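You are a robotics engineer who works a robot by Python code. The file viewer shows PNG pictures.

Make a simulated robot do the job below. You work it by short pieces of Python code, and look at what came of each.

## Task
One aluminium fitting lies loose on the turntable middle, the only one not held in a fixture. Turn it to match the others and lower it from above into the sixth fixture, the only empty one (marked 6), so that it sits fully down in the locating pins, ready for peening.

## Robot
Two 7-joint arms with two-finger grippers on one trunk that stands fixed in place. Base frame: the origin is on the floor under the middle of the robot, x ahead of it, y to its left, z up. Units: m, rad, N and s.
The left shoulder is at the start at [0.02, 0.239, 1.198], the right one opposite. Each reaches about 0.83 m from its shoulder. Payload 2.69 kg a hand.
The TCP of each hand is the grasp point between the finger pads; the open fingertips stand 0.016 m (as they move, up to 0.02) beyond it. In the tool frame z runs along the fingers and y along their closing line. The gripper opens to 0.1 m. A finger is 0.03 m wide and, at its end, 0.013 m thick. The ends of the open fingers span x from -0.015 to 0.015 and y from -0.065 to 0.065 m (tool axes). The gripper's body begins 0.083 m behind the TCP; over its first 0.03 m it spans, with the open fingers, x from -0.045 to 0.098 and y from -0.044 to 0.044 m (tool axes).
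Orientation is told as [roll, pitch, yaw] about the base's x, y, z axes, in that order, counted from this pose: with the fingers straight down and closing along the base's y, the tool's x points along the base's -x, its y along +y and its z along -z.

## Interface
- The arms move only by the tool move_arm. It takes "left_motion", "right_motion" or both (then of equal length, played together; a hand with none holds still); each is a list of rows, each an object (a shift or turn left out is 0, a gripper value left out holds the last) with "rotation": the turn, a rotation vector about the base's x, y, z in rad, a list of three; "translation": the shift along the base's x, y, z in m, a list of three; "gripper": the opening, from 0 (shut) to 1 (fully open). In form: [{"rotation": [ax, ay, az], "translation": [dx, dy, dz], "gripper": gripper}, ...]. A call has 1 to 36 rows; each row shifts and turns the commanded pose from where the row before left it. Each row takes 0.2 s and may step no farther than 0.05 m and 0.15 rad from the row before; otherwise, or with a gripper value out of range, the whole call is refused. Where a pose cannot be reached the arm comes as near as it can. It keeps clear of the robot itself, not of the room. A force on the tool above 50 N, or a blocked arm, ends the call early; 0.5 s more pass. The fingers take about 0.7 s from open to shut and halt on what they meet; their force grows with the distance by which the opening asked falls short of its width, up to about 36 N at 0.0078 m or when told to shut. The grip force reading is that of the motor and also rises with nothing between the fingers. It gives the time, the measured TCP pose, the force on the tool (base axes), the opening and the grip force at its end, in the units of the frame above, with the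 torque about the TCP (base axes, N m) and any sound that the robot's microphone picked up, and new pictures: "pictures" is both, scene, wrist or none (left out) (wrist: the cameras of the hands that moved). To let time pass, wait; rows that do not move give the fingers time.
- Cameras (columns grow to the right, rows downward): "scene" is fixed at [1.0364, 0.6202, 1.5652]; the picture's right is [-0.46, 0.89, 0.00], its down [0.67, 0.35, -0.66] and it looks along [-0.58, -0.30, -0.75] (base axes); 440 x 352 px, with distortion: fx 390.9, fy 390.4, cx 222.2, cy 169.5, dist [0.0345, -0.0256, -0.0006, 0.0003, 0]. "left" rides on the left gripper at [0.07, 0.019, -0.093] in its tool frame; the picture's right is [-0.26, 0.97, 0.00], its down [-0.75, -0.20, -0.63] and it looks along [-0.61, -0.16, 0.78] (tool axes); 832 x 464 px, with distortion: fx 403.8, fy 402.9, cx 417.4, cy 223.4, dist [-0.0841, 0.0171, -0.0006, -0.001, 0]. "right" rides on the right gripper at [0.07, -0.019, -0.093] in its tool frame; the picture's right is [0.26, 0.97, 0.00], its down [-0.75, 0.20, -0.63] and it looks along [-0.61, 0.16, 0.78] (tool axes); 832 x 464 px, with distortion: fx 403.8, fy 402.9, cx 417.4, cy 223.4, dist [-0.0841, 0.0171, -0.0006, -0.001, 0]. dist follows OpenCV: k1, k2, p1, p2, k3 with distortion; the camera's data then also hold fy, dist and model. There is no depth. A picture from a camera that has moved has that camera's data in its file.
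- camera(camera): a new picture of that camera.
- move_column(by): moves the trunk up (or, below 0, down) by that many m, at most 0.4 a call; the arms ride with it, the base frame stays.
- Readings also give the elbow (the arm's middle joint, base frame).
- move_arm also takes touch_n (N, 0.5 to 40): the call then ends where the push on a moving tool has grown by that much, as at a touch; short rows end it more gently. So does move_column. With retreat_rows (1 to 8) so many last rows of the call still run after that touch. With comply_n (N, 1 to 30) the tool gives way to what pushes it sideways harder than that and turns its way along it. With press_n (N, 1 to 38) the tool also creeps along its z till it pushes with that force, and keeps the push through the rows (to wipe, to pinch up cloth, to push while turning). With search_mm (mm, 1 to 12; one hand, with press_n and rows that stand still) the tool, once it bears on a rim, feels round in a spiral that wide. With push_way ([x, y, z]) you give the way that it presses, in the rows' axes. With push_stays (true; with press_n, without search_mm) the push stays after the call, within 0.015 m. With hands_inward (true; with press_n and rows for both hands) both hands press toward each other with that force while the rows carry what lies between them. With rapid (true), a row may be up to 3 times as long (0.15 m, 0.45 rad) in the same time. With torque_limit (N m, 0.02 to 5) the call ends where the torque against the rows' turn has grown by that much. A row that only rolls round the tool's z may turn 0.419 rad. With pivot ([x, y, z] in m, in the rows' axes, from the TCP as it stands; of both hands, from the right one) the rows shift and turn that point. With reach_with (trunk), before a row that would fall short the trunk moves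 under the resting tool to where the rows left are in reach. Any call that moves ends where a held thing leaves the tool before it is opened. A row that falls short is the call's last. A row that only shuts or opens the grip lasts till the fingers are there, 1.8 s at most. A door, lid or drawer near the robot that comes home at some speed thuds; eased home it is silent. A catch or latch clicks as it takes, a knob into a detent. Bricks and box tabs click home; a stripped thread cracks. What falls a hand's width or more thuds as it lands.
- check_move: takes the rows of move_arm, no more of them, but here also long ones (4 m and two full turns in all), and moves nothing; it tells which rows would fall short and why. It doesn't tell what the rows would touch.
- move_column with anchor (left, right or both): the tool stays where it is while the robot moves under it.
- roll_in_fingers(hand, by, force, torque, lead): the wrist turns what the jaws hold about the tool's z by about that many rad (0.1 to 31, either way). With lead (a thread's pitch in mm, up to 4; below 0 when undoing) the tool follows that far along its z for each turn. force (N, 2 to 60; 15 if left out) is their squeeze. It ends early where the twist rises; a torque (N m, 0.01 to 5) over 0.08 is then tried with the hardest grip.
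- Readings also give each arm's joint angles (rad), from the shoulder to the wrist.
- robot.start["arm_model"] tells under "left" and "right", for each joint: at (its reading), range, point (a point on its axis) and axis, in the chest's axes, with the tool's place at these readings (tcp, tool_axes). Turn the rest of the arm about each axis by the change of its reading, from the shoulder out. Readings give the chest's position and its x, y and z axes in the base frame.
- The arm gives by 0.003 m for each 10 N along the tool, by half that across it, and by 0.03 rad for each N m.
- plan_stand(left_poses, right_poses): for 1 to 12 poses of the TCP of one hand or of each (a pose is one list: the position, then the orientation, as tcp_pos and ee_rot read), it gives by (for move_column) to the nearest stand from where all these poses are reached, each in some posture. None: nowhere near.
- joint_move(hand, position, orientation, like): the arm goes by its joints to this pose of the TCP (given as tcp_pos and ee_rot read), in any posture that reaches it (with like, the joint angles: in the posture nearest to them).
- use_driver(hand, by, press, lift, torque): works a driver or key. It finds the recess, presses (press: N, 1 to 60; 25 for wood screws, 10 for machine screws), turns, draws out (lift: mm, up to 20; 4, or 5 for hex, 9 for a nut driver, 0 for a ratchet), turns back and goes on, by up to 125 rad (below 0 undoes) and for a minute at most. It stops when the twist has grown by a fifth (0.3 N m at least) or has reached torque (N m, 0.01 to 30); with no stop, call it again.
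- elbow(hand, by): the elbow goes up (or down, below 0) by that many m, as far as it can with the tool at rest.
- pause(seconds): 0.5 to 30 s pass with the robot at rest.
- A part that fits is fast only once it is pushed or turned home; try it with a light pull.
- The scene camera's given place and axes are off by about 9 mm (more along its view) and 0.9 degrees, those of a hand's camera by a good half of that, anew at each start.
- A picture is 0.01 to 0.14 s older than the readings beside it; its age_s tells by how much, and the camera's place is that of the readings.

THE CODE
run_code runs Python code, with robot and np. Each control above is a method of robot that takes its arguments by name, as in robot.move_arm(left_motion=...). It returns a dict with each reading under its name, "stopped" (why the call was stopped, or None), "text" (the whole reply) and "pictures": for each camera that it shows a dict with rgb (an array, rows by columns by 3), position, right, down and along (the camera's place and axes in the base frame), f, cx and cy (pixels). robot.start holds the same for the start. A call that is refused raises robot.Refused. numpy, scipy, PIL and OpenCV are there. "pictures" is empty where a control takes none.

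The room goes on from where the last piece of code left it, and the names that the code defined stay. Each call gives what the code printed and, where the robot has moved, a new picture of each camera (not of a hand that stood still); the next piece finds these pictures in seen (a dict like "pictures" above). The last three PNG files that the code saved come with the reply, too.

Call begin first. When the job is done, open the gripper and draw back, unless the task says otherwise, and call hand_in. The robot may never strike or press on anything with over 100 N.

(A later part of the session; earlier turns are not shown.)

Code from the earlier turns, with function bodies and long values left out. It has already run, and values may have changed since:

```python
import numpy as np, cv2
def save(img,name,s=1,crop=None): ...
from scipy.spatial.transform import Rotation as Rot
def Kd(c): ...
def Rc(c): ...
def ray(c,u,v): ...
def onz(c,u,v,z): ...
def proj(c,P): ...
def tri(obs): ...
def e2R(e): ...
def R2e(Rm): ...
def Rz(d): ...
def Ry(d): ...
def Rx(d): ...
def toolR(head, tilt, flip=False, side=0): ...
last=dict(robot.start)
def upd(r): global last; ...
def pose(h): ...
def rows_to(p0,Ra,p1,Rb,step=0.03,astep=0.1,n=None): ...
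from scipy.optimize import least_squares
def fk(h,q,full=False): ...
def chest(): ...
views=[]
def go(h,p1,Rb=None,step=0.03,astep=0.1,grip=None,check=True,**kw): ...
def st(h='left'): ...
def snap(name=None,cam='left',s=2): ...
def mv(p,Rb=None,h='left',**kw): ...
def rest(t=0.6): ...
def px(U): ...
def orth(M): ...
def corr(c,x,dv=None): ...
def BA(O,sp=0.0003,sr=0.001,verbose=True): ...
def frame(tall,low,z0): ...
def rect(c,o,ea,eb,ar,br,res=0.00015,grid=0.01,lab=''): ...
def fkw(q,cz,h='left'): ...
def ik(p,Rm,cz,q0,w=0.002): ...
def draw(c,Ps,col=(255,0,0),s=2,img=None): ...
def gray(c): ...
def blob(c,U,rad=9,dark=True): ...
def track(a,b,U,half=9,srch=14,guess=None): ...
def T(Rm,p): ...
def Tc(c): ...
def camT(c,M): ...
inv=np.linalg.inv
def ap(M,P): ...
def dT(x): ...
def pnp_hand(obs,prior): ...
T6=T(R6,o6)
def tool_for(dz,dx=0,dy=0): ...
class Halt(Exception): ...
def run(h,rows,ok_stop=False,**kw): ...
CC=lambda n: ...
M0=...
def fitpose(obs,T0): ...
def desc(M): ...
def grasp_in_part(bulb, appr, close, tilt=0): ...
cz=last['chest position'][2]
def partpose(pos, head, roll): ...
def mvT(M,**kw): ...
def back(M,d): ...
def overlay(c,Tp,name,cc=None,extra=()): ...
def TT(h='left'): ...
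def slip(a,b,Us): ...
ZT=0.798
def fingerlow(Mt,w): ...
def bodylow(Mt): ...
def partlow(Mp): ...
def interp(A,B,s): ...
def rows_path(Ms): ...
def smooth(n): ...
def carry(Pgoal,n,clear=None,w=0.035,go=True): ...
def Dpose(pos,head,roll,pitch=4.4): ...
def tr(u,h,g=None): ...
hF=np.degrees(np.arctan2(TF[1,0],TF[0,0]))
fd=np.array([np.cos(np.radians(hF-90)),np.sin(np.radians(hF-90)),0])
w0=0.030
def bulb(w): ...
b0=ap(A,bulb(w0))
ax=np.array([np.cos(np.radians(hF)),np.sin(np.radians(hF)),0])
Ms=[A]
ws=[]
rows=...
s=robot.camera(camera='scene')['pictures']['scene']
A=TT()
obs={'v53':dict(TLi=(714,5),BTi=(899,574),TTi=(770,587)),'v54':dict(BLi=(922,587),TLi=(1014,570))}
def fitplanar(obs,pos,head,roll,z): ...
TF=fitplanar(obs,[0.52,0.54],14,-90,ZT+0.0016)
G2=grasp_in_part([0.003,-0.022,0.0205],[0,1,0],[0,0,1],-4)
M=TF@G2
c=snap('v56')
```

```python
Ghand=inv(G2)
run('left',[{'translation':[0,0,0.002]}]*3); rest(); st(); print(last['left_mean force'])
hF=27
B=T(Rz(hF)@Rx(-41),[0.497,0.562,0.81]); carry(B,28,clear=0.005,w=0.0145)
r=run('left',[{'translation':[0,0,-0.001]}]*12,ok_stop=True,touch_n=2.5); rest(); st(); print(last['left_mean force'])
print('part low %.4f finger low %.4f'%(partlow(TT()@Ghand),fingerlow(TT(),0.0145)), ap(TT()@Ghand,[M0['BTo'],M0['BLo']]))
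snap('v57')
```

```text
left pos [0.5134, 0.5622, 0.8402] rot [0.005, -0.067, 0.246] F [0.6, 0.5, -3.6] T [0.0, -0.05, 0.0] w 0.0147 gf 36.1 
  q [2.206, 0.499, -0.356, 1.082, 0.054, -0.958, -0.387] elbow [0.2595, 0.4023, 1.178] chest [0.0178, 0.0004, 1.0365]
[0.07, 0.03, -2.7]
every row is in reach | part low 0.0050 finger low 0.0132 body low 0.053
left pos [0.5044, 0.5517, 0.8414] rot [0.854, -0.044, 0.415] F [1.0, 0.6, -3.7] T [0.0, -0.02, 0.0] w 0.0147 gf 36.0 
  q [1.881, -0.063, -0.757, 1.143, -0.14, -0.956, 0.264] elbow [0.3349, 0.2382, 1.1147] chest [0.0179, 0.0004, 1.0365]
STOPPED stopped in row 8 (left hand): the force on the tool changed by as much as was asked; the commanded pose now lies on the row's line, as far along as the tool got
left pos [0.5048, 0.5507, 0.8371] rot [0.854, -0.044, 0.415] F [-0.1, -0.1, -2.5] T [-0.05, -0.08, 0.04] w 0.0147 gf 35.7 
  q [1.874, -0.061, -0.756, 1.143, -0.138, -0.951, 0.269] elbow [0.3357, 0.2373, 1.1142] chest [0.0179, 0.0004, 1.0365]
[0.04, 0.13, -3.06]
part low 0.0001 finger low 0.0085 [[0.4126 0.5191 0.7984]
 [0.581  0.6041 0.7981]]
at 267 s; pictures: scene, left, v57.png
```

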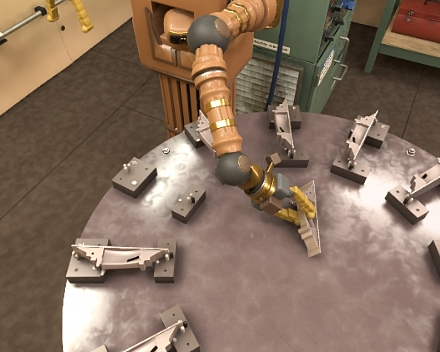

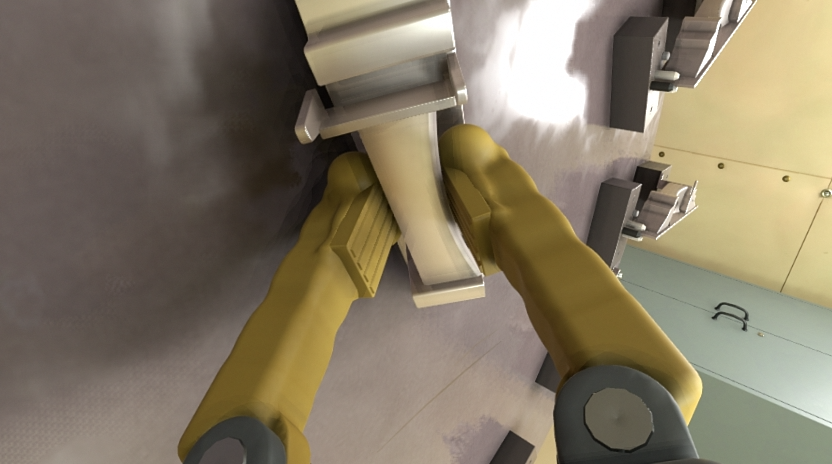

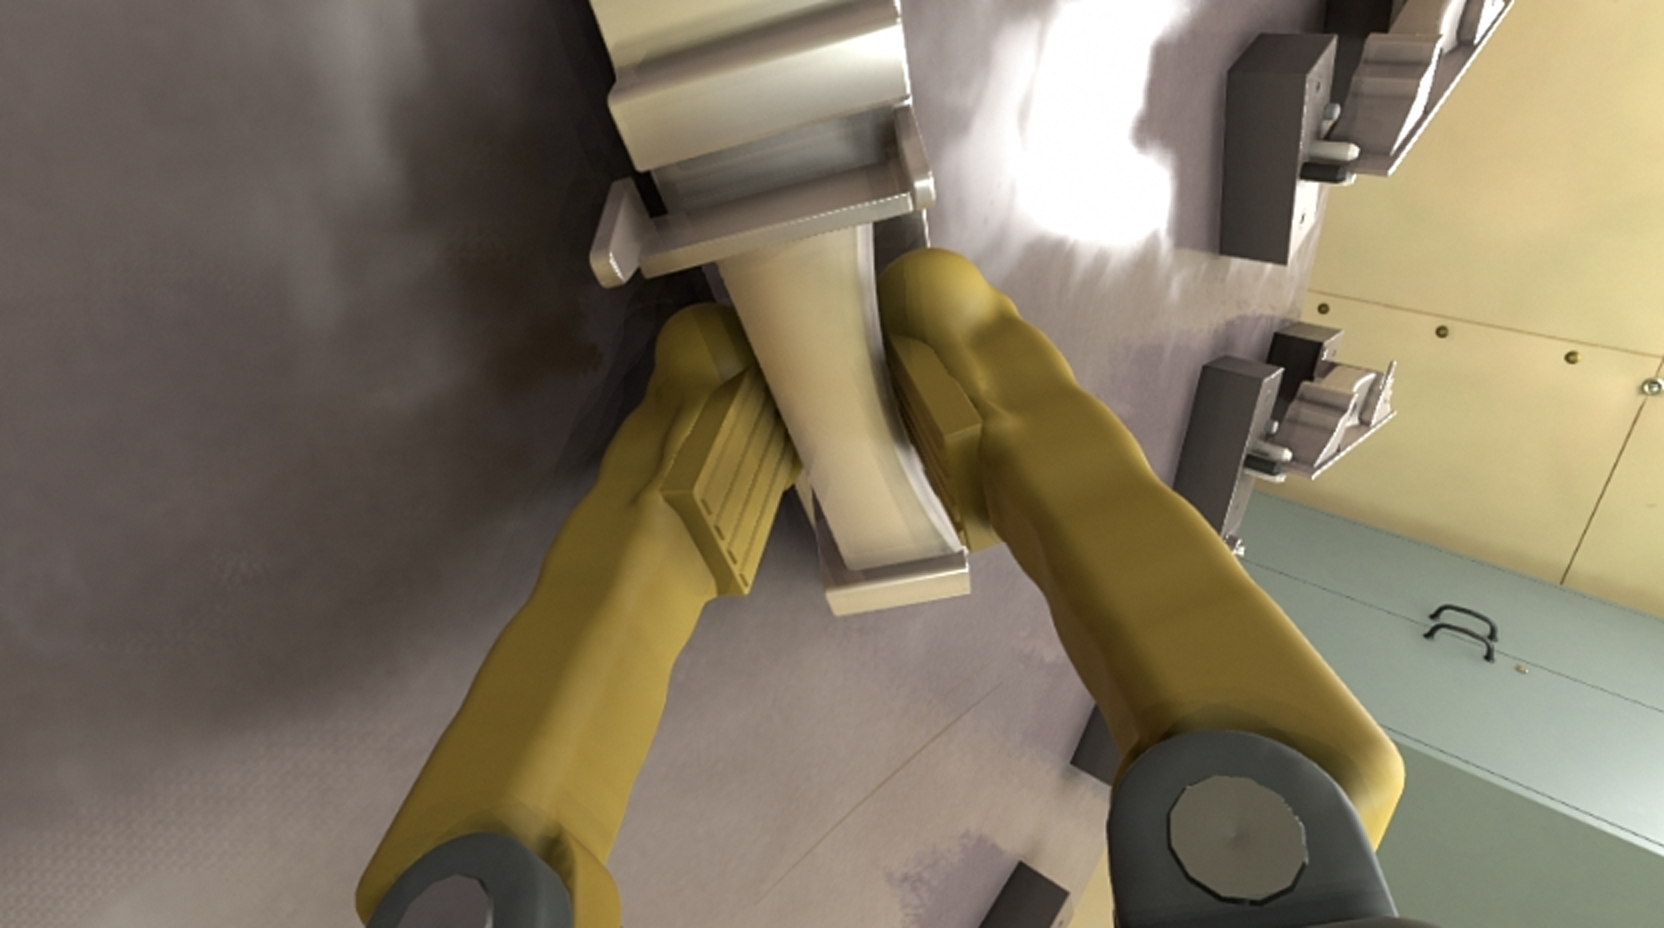

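```python
fd=np.array([np.cos(np.radians(hF-90)),np.sin(np.radians(hF-90)),0]); ax=np.array([np.cos(np.radians(hF)),np.sin(np.radians(hF)),0])
def bulb(w):
    # fingertip centre (upper, +y finger) swinging about its pivot
    y=w/2+0.010; return np.array([0,y,-0.077+np.sqrt(0.089**2-(y-0.033)**2)])
A=TT(); w0=0.0147; b0=ap(A,bulb(w0)); hb=b0[2]-ZT; print('upper bulb height',hb)
Ms=[A]; ws=[0.019,0.023]+list(np.arange(0.0275,0.075,0.0045))
for w in ws:
    rt=min(49,np.degrees(np.arcsin(min(1,(hb-0.0135)/(w+0.02)))))
    Rm=Rot.from_rotvec(-ax*np.radians(49-rt)).as_matrix()@A[:3,:3]
    Ms.append(T(Rm,b0-Rm@bulb(w))); print(round(w,4),round(rt,1),round(fingerlow(Ms[-1],w),4),end=' | ')
rows=[]
for r_,w in zip(rows_path(Ms),ws): rows+=[dict(r_,gripper=w*10),{}]
print(robot.check_move(left_motion=rows)['text'])
run('left',rows[:10]); rest(); st(); print(last['left_mean force']); snap('v58')
```

```text
upper bulb height 0.04520190126671142
0.019 49 0.0054 | 0.023 47.5 0.0033 | 0.0275 41.9 0.0035 | 0.032 37.6 0.0037 | 0.0365 34.1 0.0038 | 0.041 31.3 0.0039 | 0.0455 28.9 0.004 | 0.05 26.9 0.004 | 0.0545 25.2 0.0039 | 0.059 23.7 0.0038 | 0.0635 22.3 0.0036 | 0.068 21.1 0.0034 | 0.0725 20.0 0.0031 | every row is in reach
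left pos [0.5107, 0.5403, 0.8419] rot [0.604, -0.063, 0.434] F [-0.6, -0.2, 8.4] T [0.17, 0.02, 0.01] w 0.037 gf 2.1 
  q [2.012, 0.037, -0.642, 1.183, -0.054, -0.904, 0.154] elbow [0.3207, 0.2678, 1.1527] chest [0.0175, -0.0005, 1.0374]
[-0.11, -0.15, 8.84]
at 270 s; pictures: scene, left, v58.png
```

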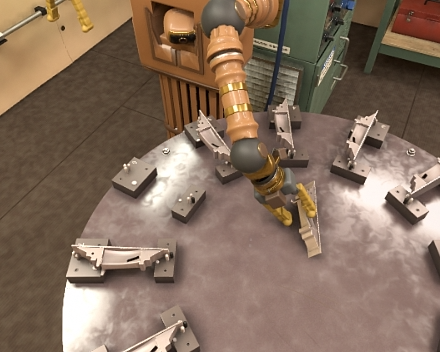

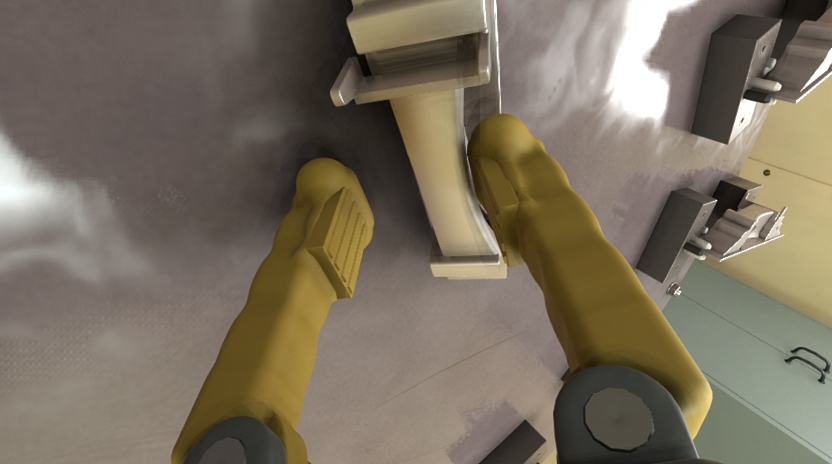

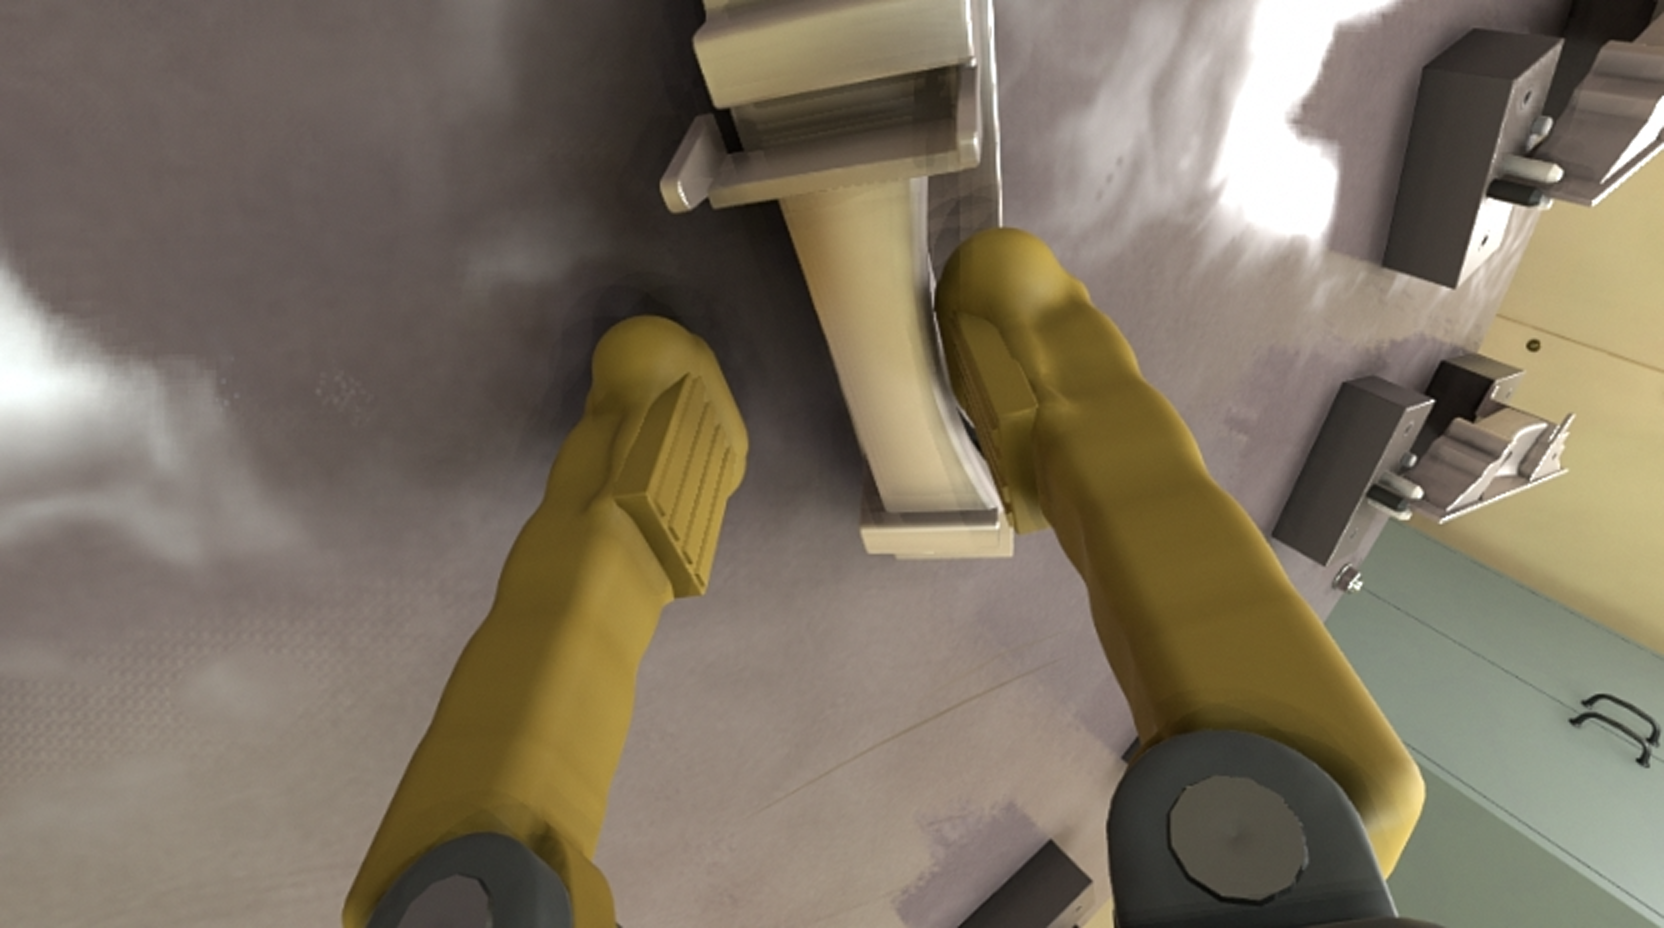

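```python
run('left',[tr(0,0.0008),tr(0,0.0008)]); rest(); print(last['left_mean force'])
for i in range(10,22,4):
    run('left',rows[i:i+4]); rest(); f=last['left_mean force']; print(f,last['left_gripper_width'])
    if f[2]>7: run('left',[tr(0,0.001)])
st(); snap('v59')
s=robot.camera(camera='scene')['pictures']['scene']; save(s['rgb'],'sc.png',6,(200,130,360,290))
```

```text
[0.48, 0.33, 6.36]
[-0.3, 0.36, 0.08] 0.045
[-0.22, 0.27, -0.33] 0.0545
[-0.03, 0.14, 0.84] 0.0635
left pos [0.5167, 0.5299, 0.8402] rot [0.392, -0.066, 0.441] F [0.7, 0.4, -0.1] T [0.04, -0.03, -0.05] w 0.0635 gf 0.2 
  q [2.107, 0.138, -0.545, 1.204, 0.012, -0.883, 0.056] elbow [0.3045, 0.2992, 1.1786] chest [0.0176, -0.0007, 1.0368]
at 276 s; pictures: scene, left, v59.png, sc.png
```

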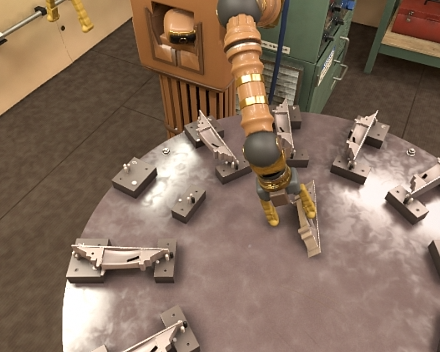

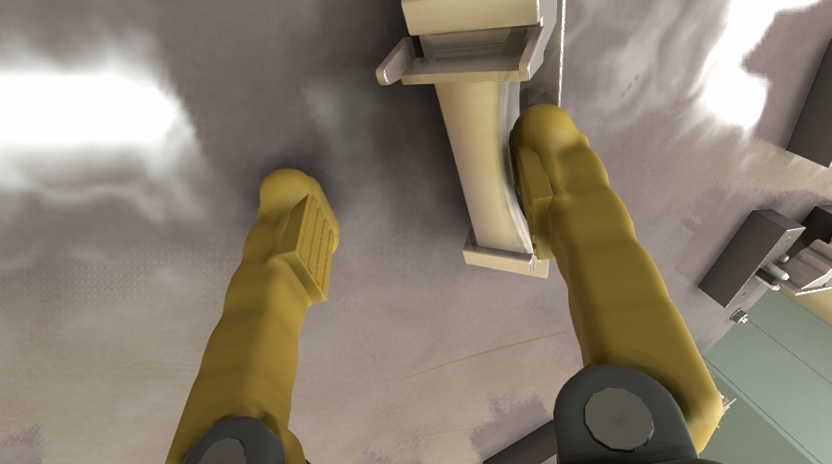

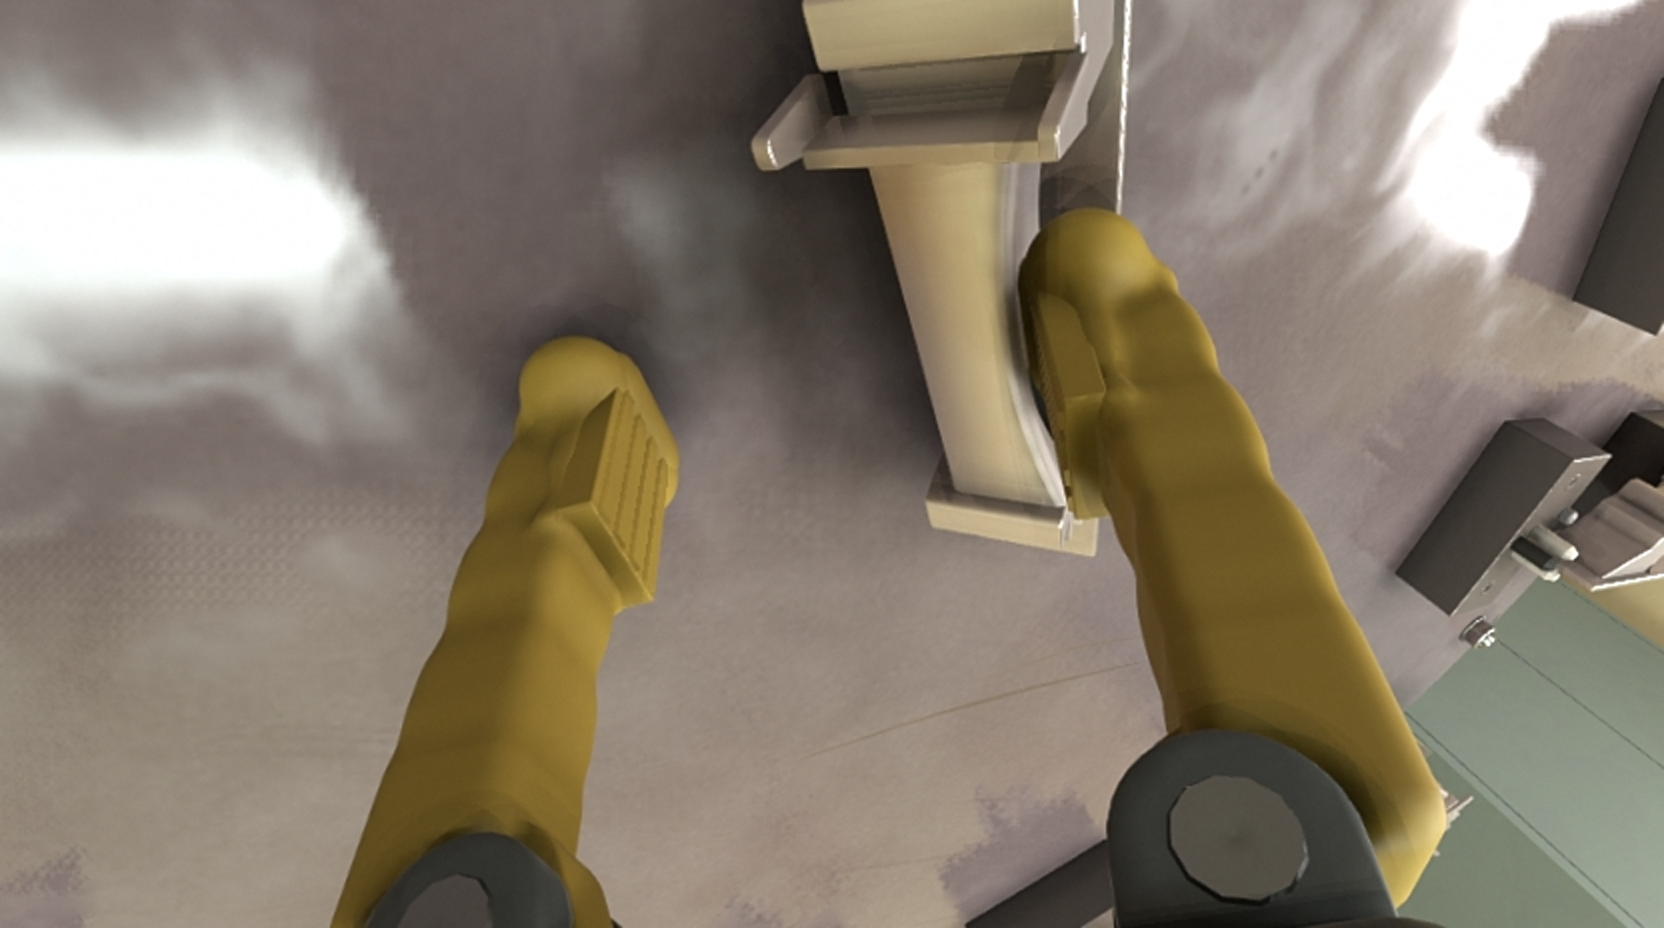

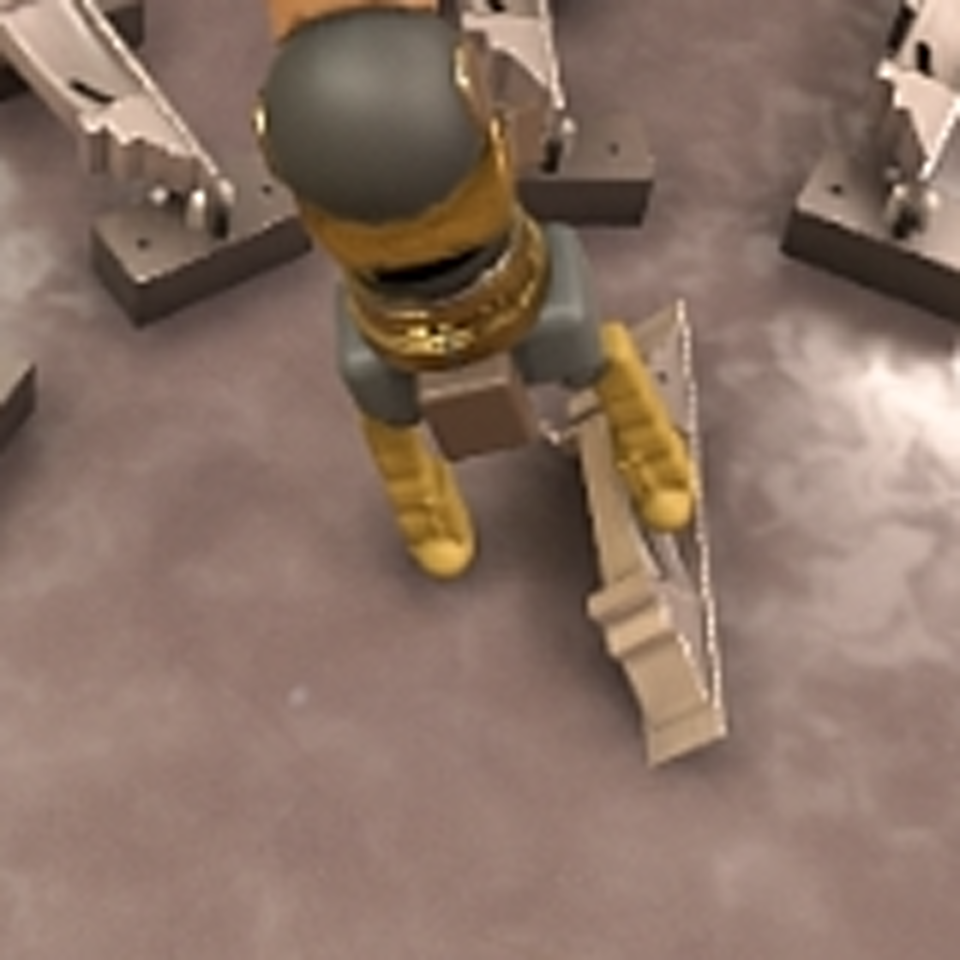

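```python
run('left',[tr(0.0015,0.0003)]*4+[tr(0.0015,0.0001)]*4,touch_n=10); rest(); st(); print(last['left_mean force']); snap('v60')
r=run('left',[tr(0.0015,0.0)]*12,touch_n=10); print([l for l in r['text'].split('\n') if 'sound' in l]); rest(); st(); print(last['left_mean force']); snap('v61')
s=robot.camera(camera='scene')['pictures']['scene']; save(s['rgb'],'sc.png',6,(200,130,360,290))
```

```text
left pos [0.5211, 0.5188, 0.8418] rot [0.392, -0.066, 0.441] F [1.0, 0.1, -0.1] T [0.0, 0.01, -0.01] w 0.0635 gf 0.1 
  q [2.101, 0.119, -0.538, 1.196, 0.017, -0.897, 0.072] elbow [0.3085, 0.2936, 1.1742] chest [0.0176, -0.0007, 1.0368]
[-0.09, -0.31, -0.02]
[]
left pos [0.5291, 0.5044, 0.842] rot [0.392, -0.066, 0.441] F [-0.6, -0.3, -0.3] T [0.01, 0.01, 0.0] w 0.0635 gf 0.0 
  q [2.094, 0.091, -0.527, 1.185, 0.024, -0.918, 0.098] elbow [0.3108, 0.2837, 1.1748] chest [0.0176, -0.0007, 1.0368]
[0.02, -0.13, 0.17]
at 282 s; pictures: scene, left, v60.png, v61.png, sc.png
```

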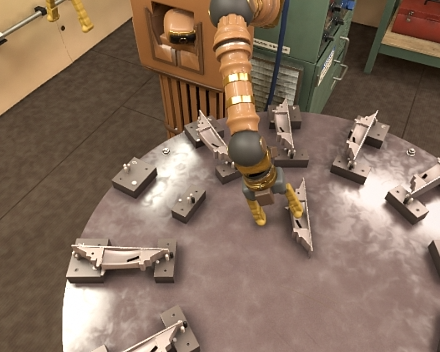

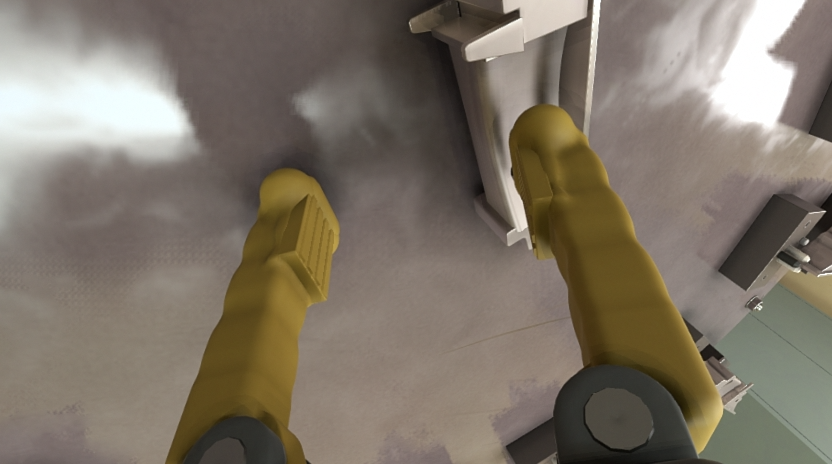

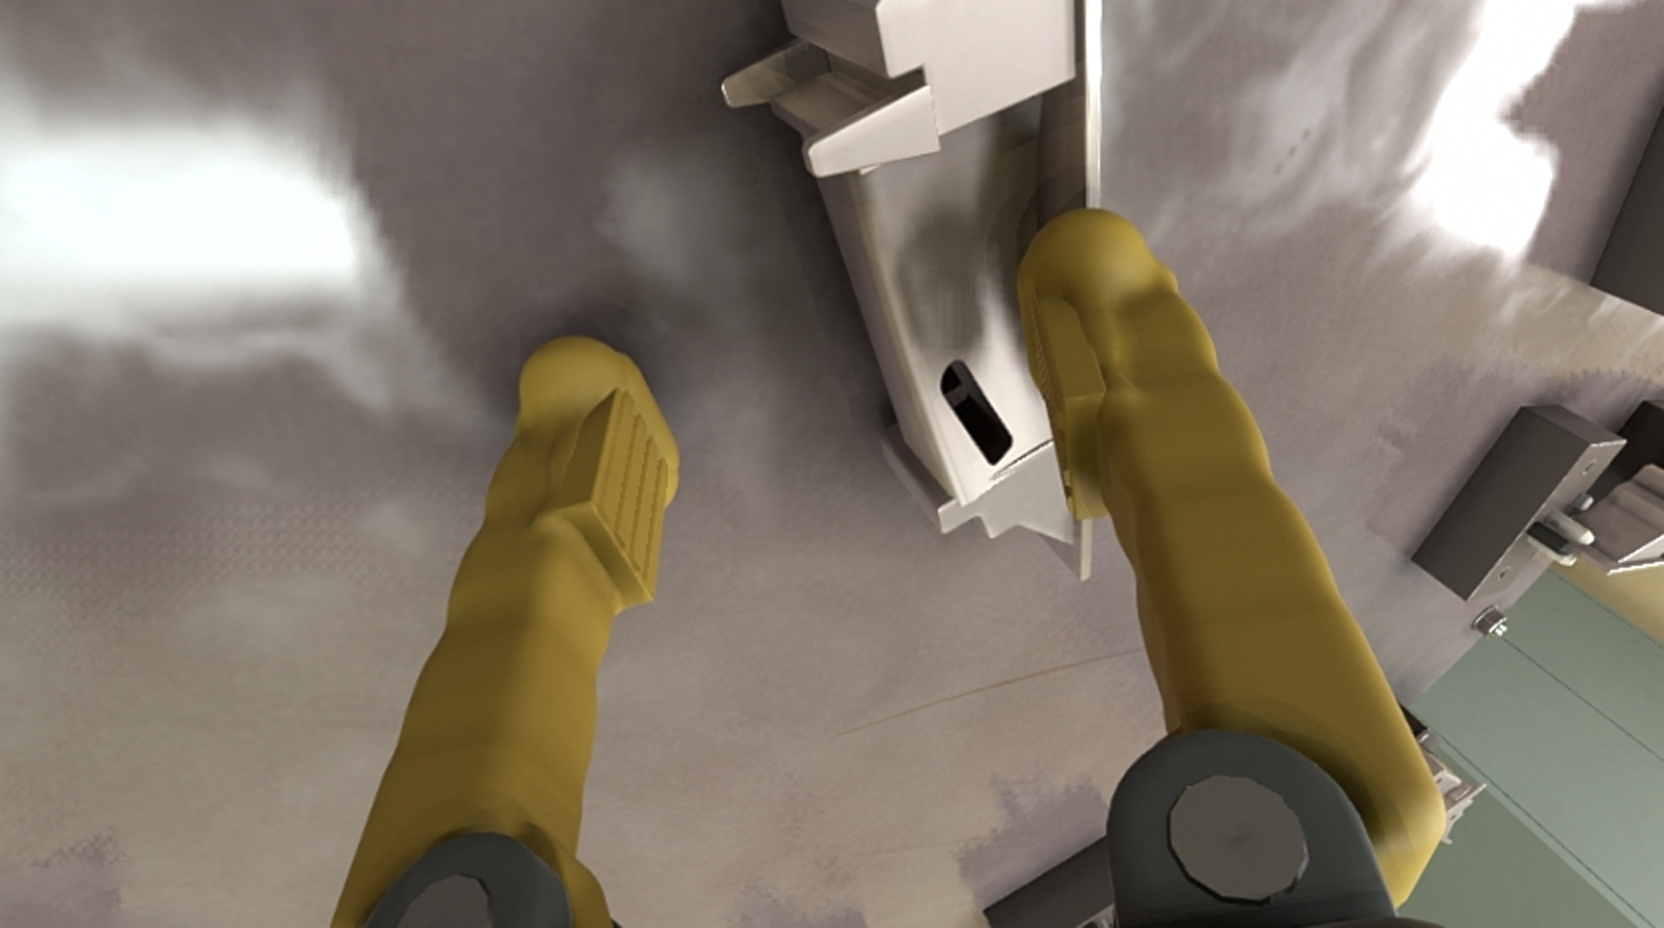

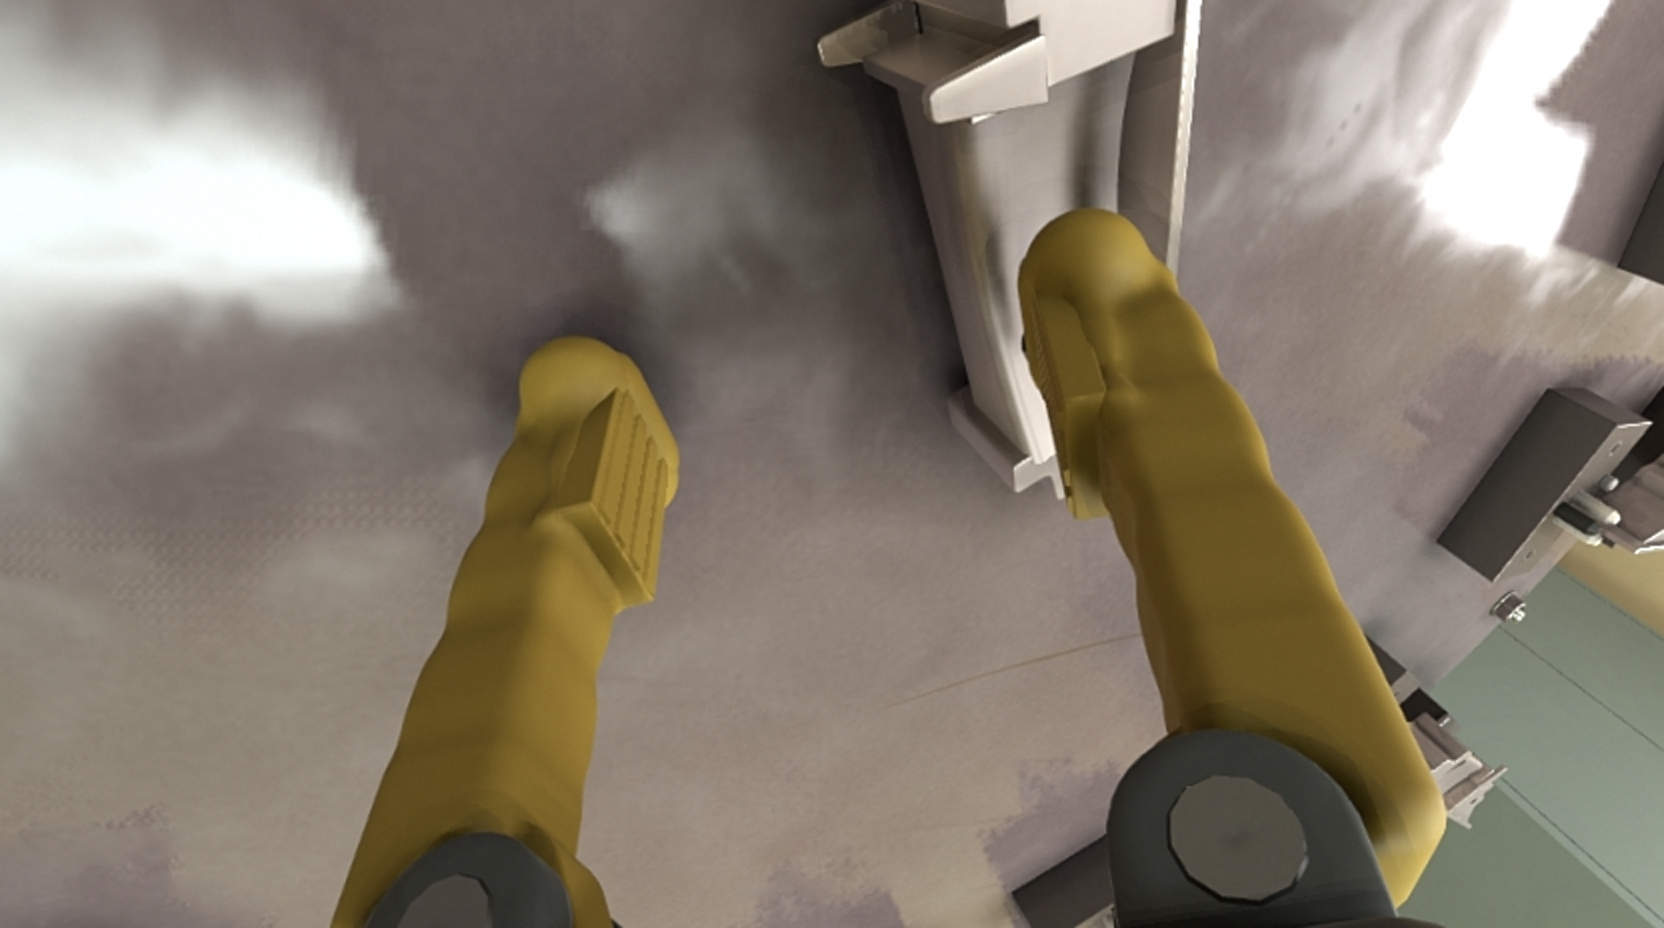

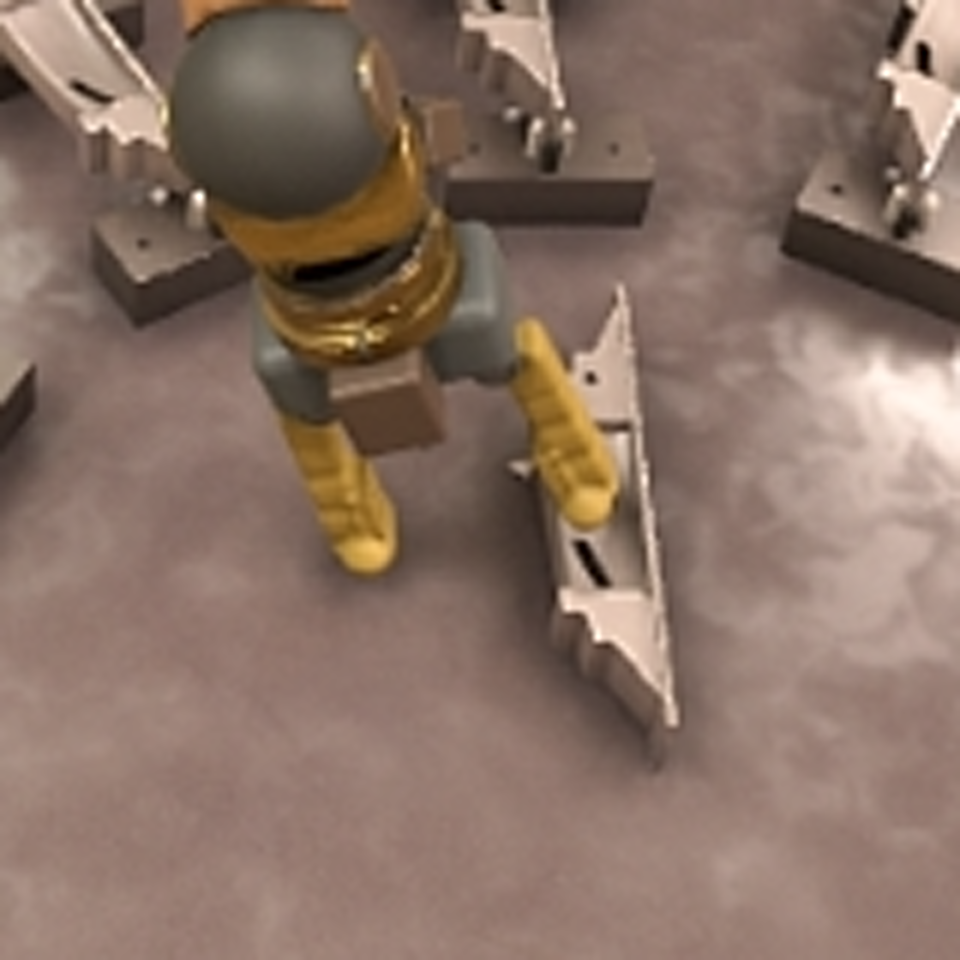

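```python
run('left',[tr(0.001,0.008)]*8)
mv([0.48,0.53,0.93],toolR(27,-14)); run('left',[{'gripper':0.8}]*2); rest(); st(); snap('v62')
mv([0.50,0.555,0.92],toolR(-20,-3)); rest(); st(); snap('v63')
```

```text
left pos [0.482, 0.5319, 0.9306] rot [-0.002, 0.25, 0.473] F [-0.2, -0.8, 0.7] T [0.03, 0.02, 0.02] w 0.0795 gf 0.1 
  q [2.217, 0.428, -0.443, 0.857, 0.096, -1.532, -0.152] elbow [0.2663, 0.3858, 1.1886] chest [0.0175, -0.0007, 1.0368]
left pos [0.499, 0.5531, 0.9191] rot [-0.002, 0.047, -0.35] F [0.2, -0.1, 0.8] T [0.01, 0.02, 0.0] w 0.0795 gf 0.1 
  q [2.325, 0.487, -0.328, 1.009, -0.101, -1.232, -0.888] elbow [0.2438, 0.3987, 1.2103] chest [0.0175, -0.0007, 1.0368]
at 291 s; pictures: scene, left, v62.png, v63.png
```

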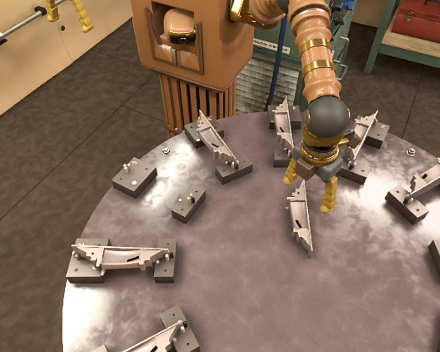

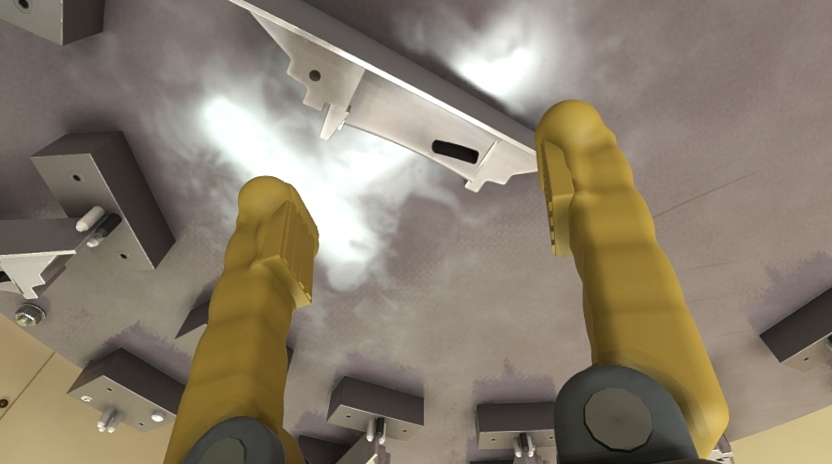

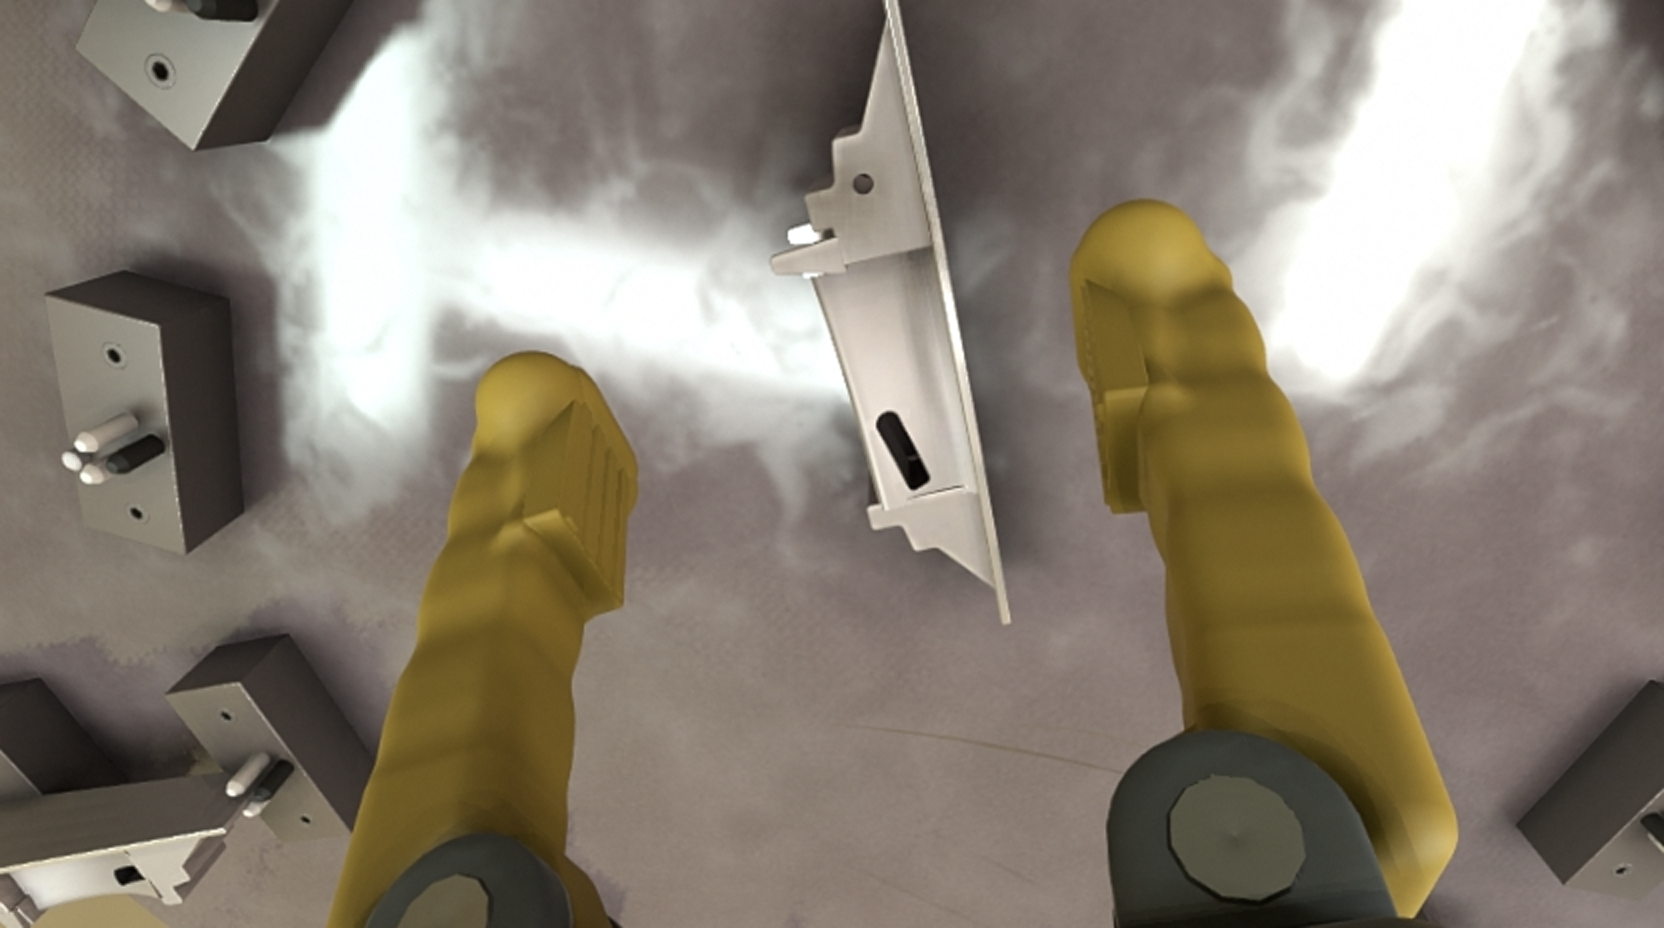

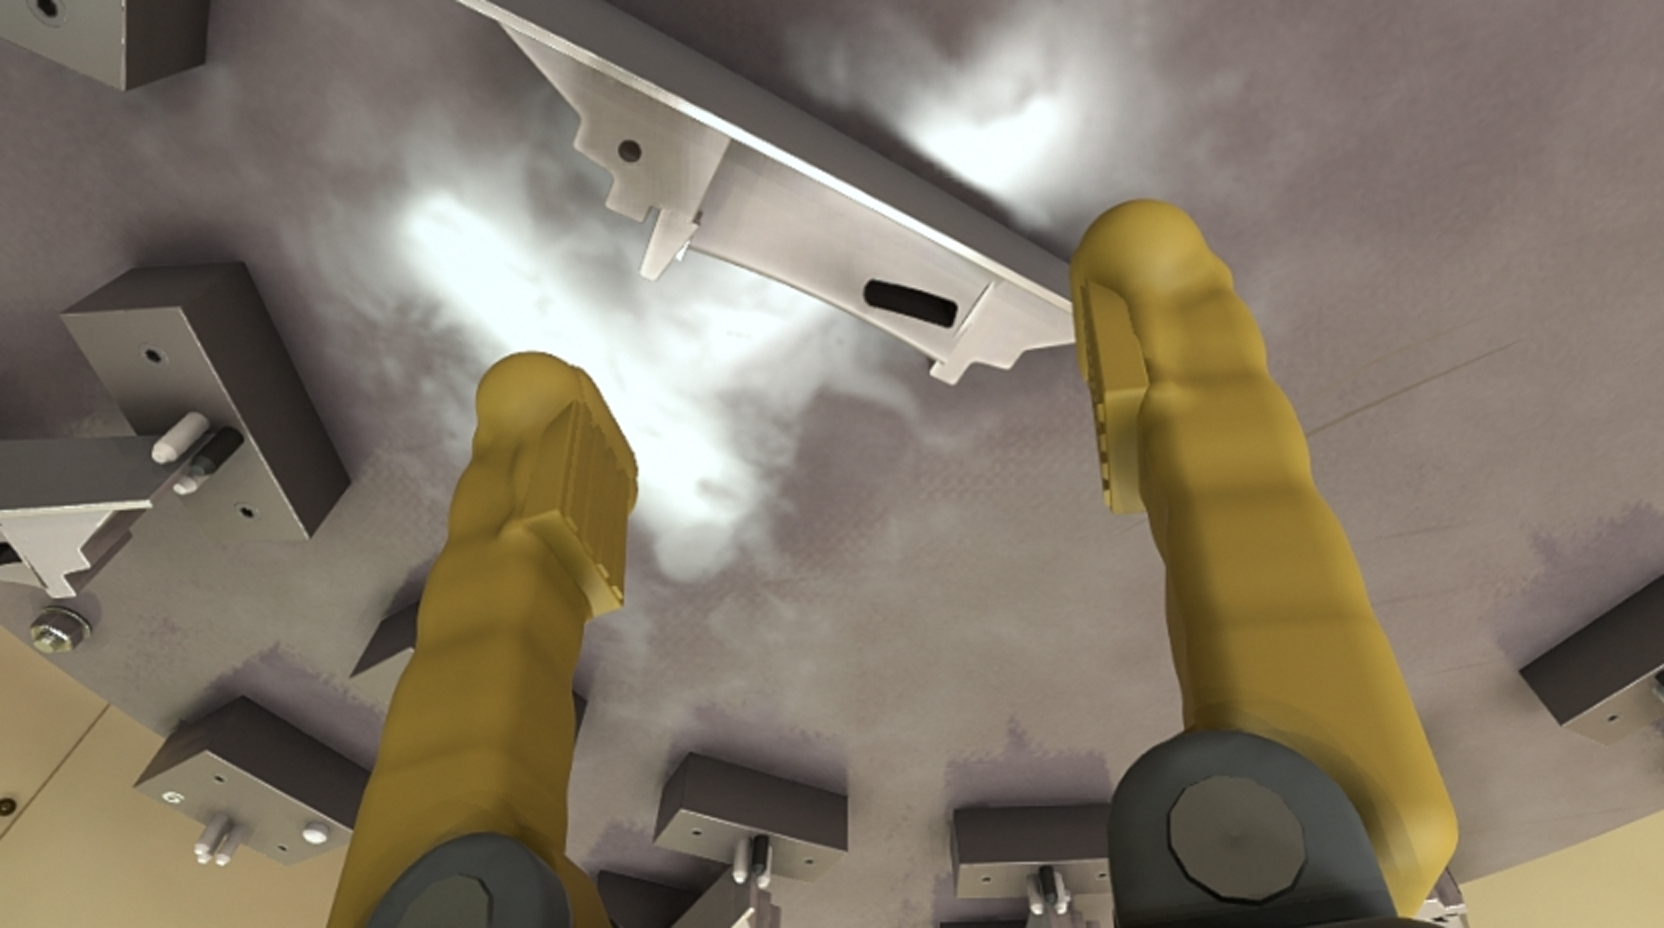

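```python
V={v['name']:v for v in views if v.get('name')}
obs={'v62':dict(hole=(863,183),TL=(1007,623),k1=(916,550),k2=(872,530),k3=(867,507),k4=(806,195),k5=(833,141)),'v63':dict(hole=(629,151),k1=(1009,369),k2=(954,384),k3=(930,372),k4=(606,205),k5=(574,146))}
TU=fitplanar(obs,[0.50,0.555],27,0,ZT); desc(TU)
BZ=0.0125
G3=grasp_in_part([0.001,-0.0158,0.021],[0,0,-1],[0,1,0],0); M=TU@G3; print(M[:3,3],M[:3,2],M[:3,0])
for P in (M,T6@G3,T6@T(np.eye(3),[0,0,0.03])@G3):
    q,e=ik(P[:3,3],P[:3,:3],cz,np.array(last['left_joint angles'])); print(q.round(2),round(e,4))
mvT(back(M,0.06)); run('left',[{'gripper':0.62}]*3)
mvT(back(M,0.015),step=0.008,touch_n=4); mvT(M,step=0.005,touch_n=4); rest(); st()
print('tool in part',(inv(TU)@TT())[:3,3],G3[:3,3],np.degrees(Rot.from_matrix((inv(TU)@TT())[:3,:3]@G3[:3,:3].T).as_rotvec()))
c=snap('v64'); overlay(c,TU,'v64',extra=('hole','k1','k2','k3','k4','k5','k6'))
```

```text
rms px 0.61
origin [0.4968 0.5624 0.798 ] x [0.9006 0.4346 0.    ] y [-0.4346  0.9006  0.    ] z [0. 0. 1.] heading 25.8
[0.5046 0.5486 0.8315] [ 0.  0. -1.] [-0.9006 -0.4346  0.    ]
[ 2.16  0.44 -0.42  1.08  0.16 -1.01 -0.22] 0.0
[ 2.11 -0.26 -0.4   1.06  0.53 -1.14  1.29] 0.0
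[ 2.15 -0.25 -0.41  1.04  0.51 -1.2   1.3 ] 0.0
left pos [0.5032, 0.5485, 0.8314] rot [0.001, 0.003, 0.444] F [0.6, 0.0, -0.4] T [0.01, -0.01, 0.0] w 0.0617 gf 0.1 
  q [2.178, 0.452, -0.4, 1.101, 0.117, -1.002, -0.204] elbow [0.269, 0.3886, 1.1745] chest [0.0175, -0.0007, 1.0368]
tool in part [-0.0003 -0.0153  0.0334] [ 0.001  -0.0158  0.0335] [ 0.0578  0.1717 -0.3182]
at 298 s; pictures: scene, left, v64.png
```

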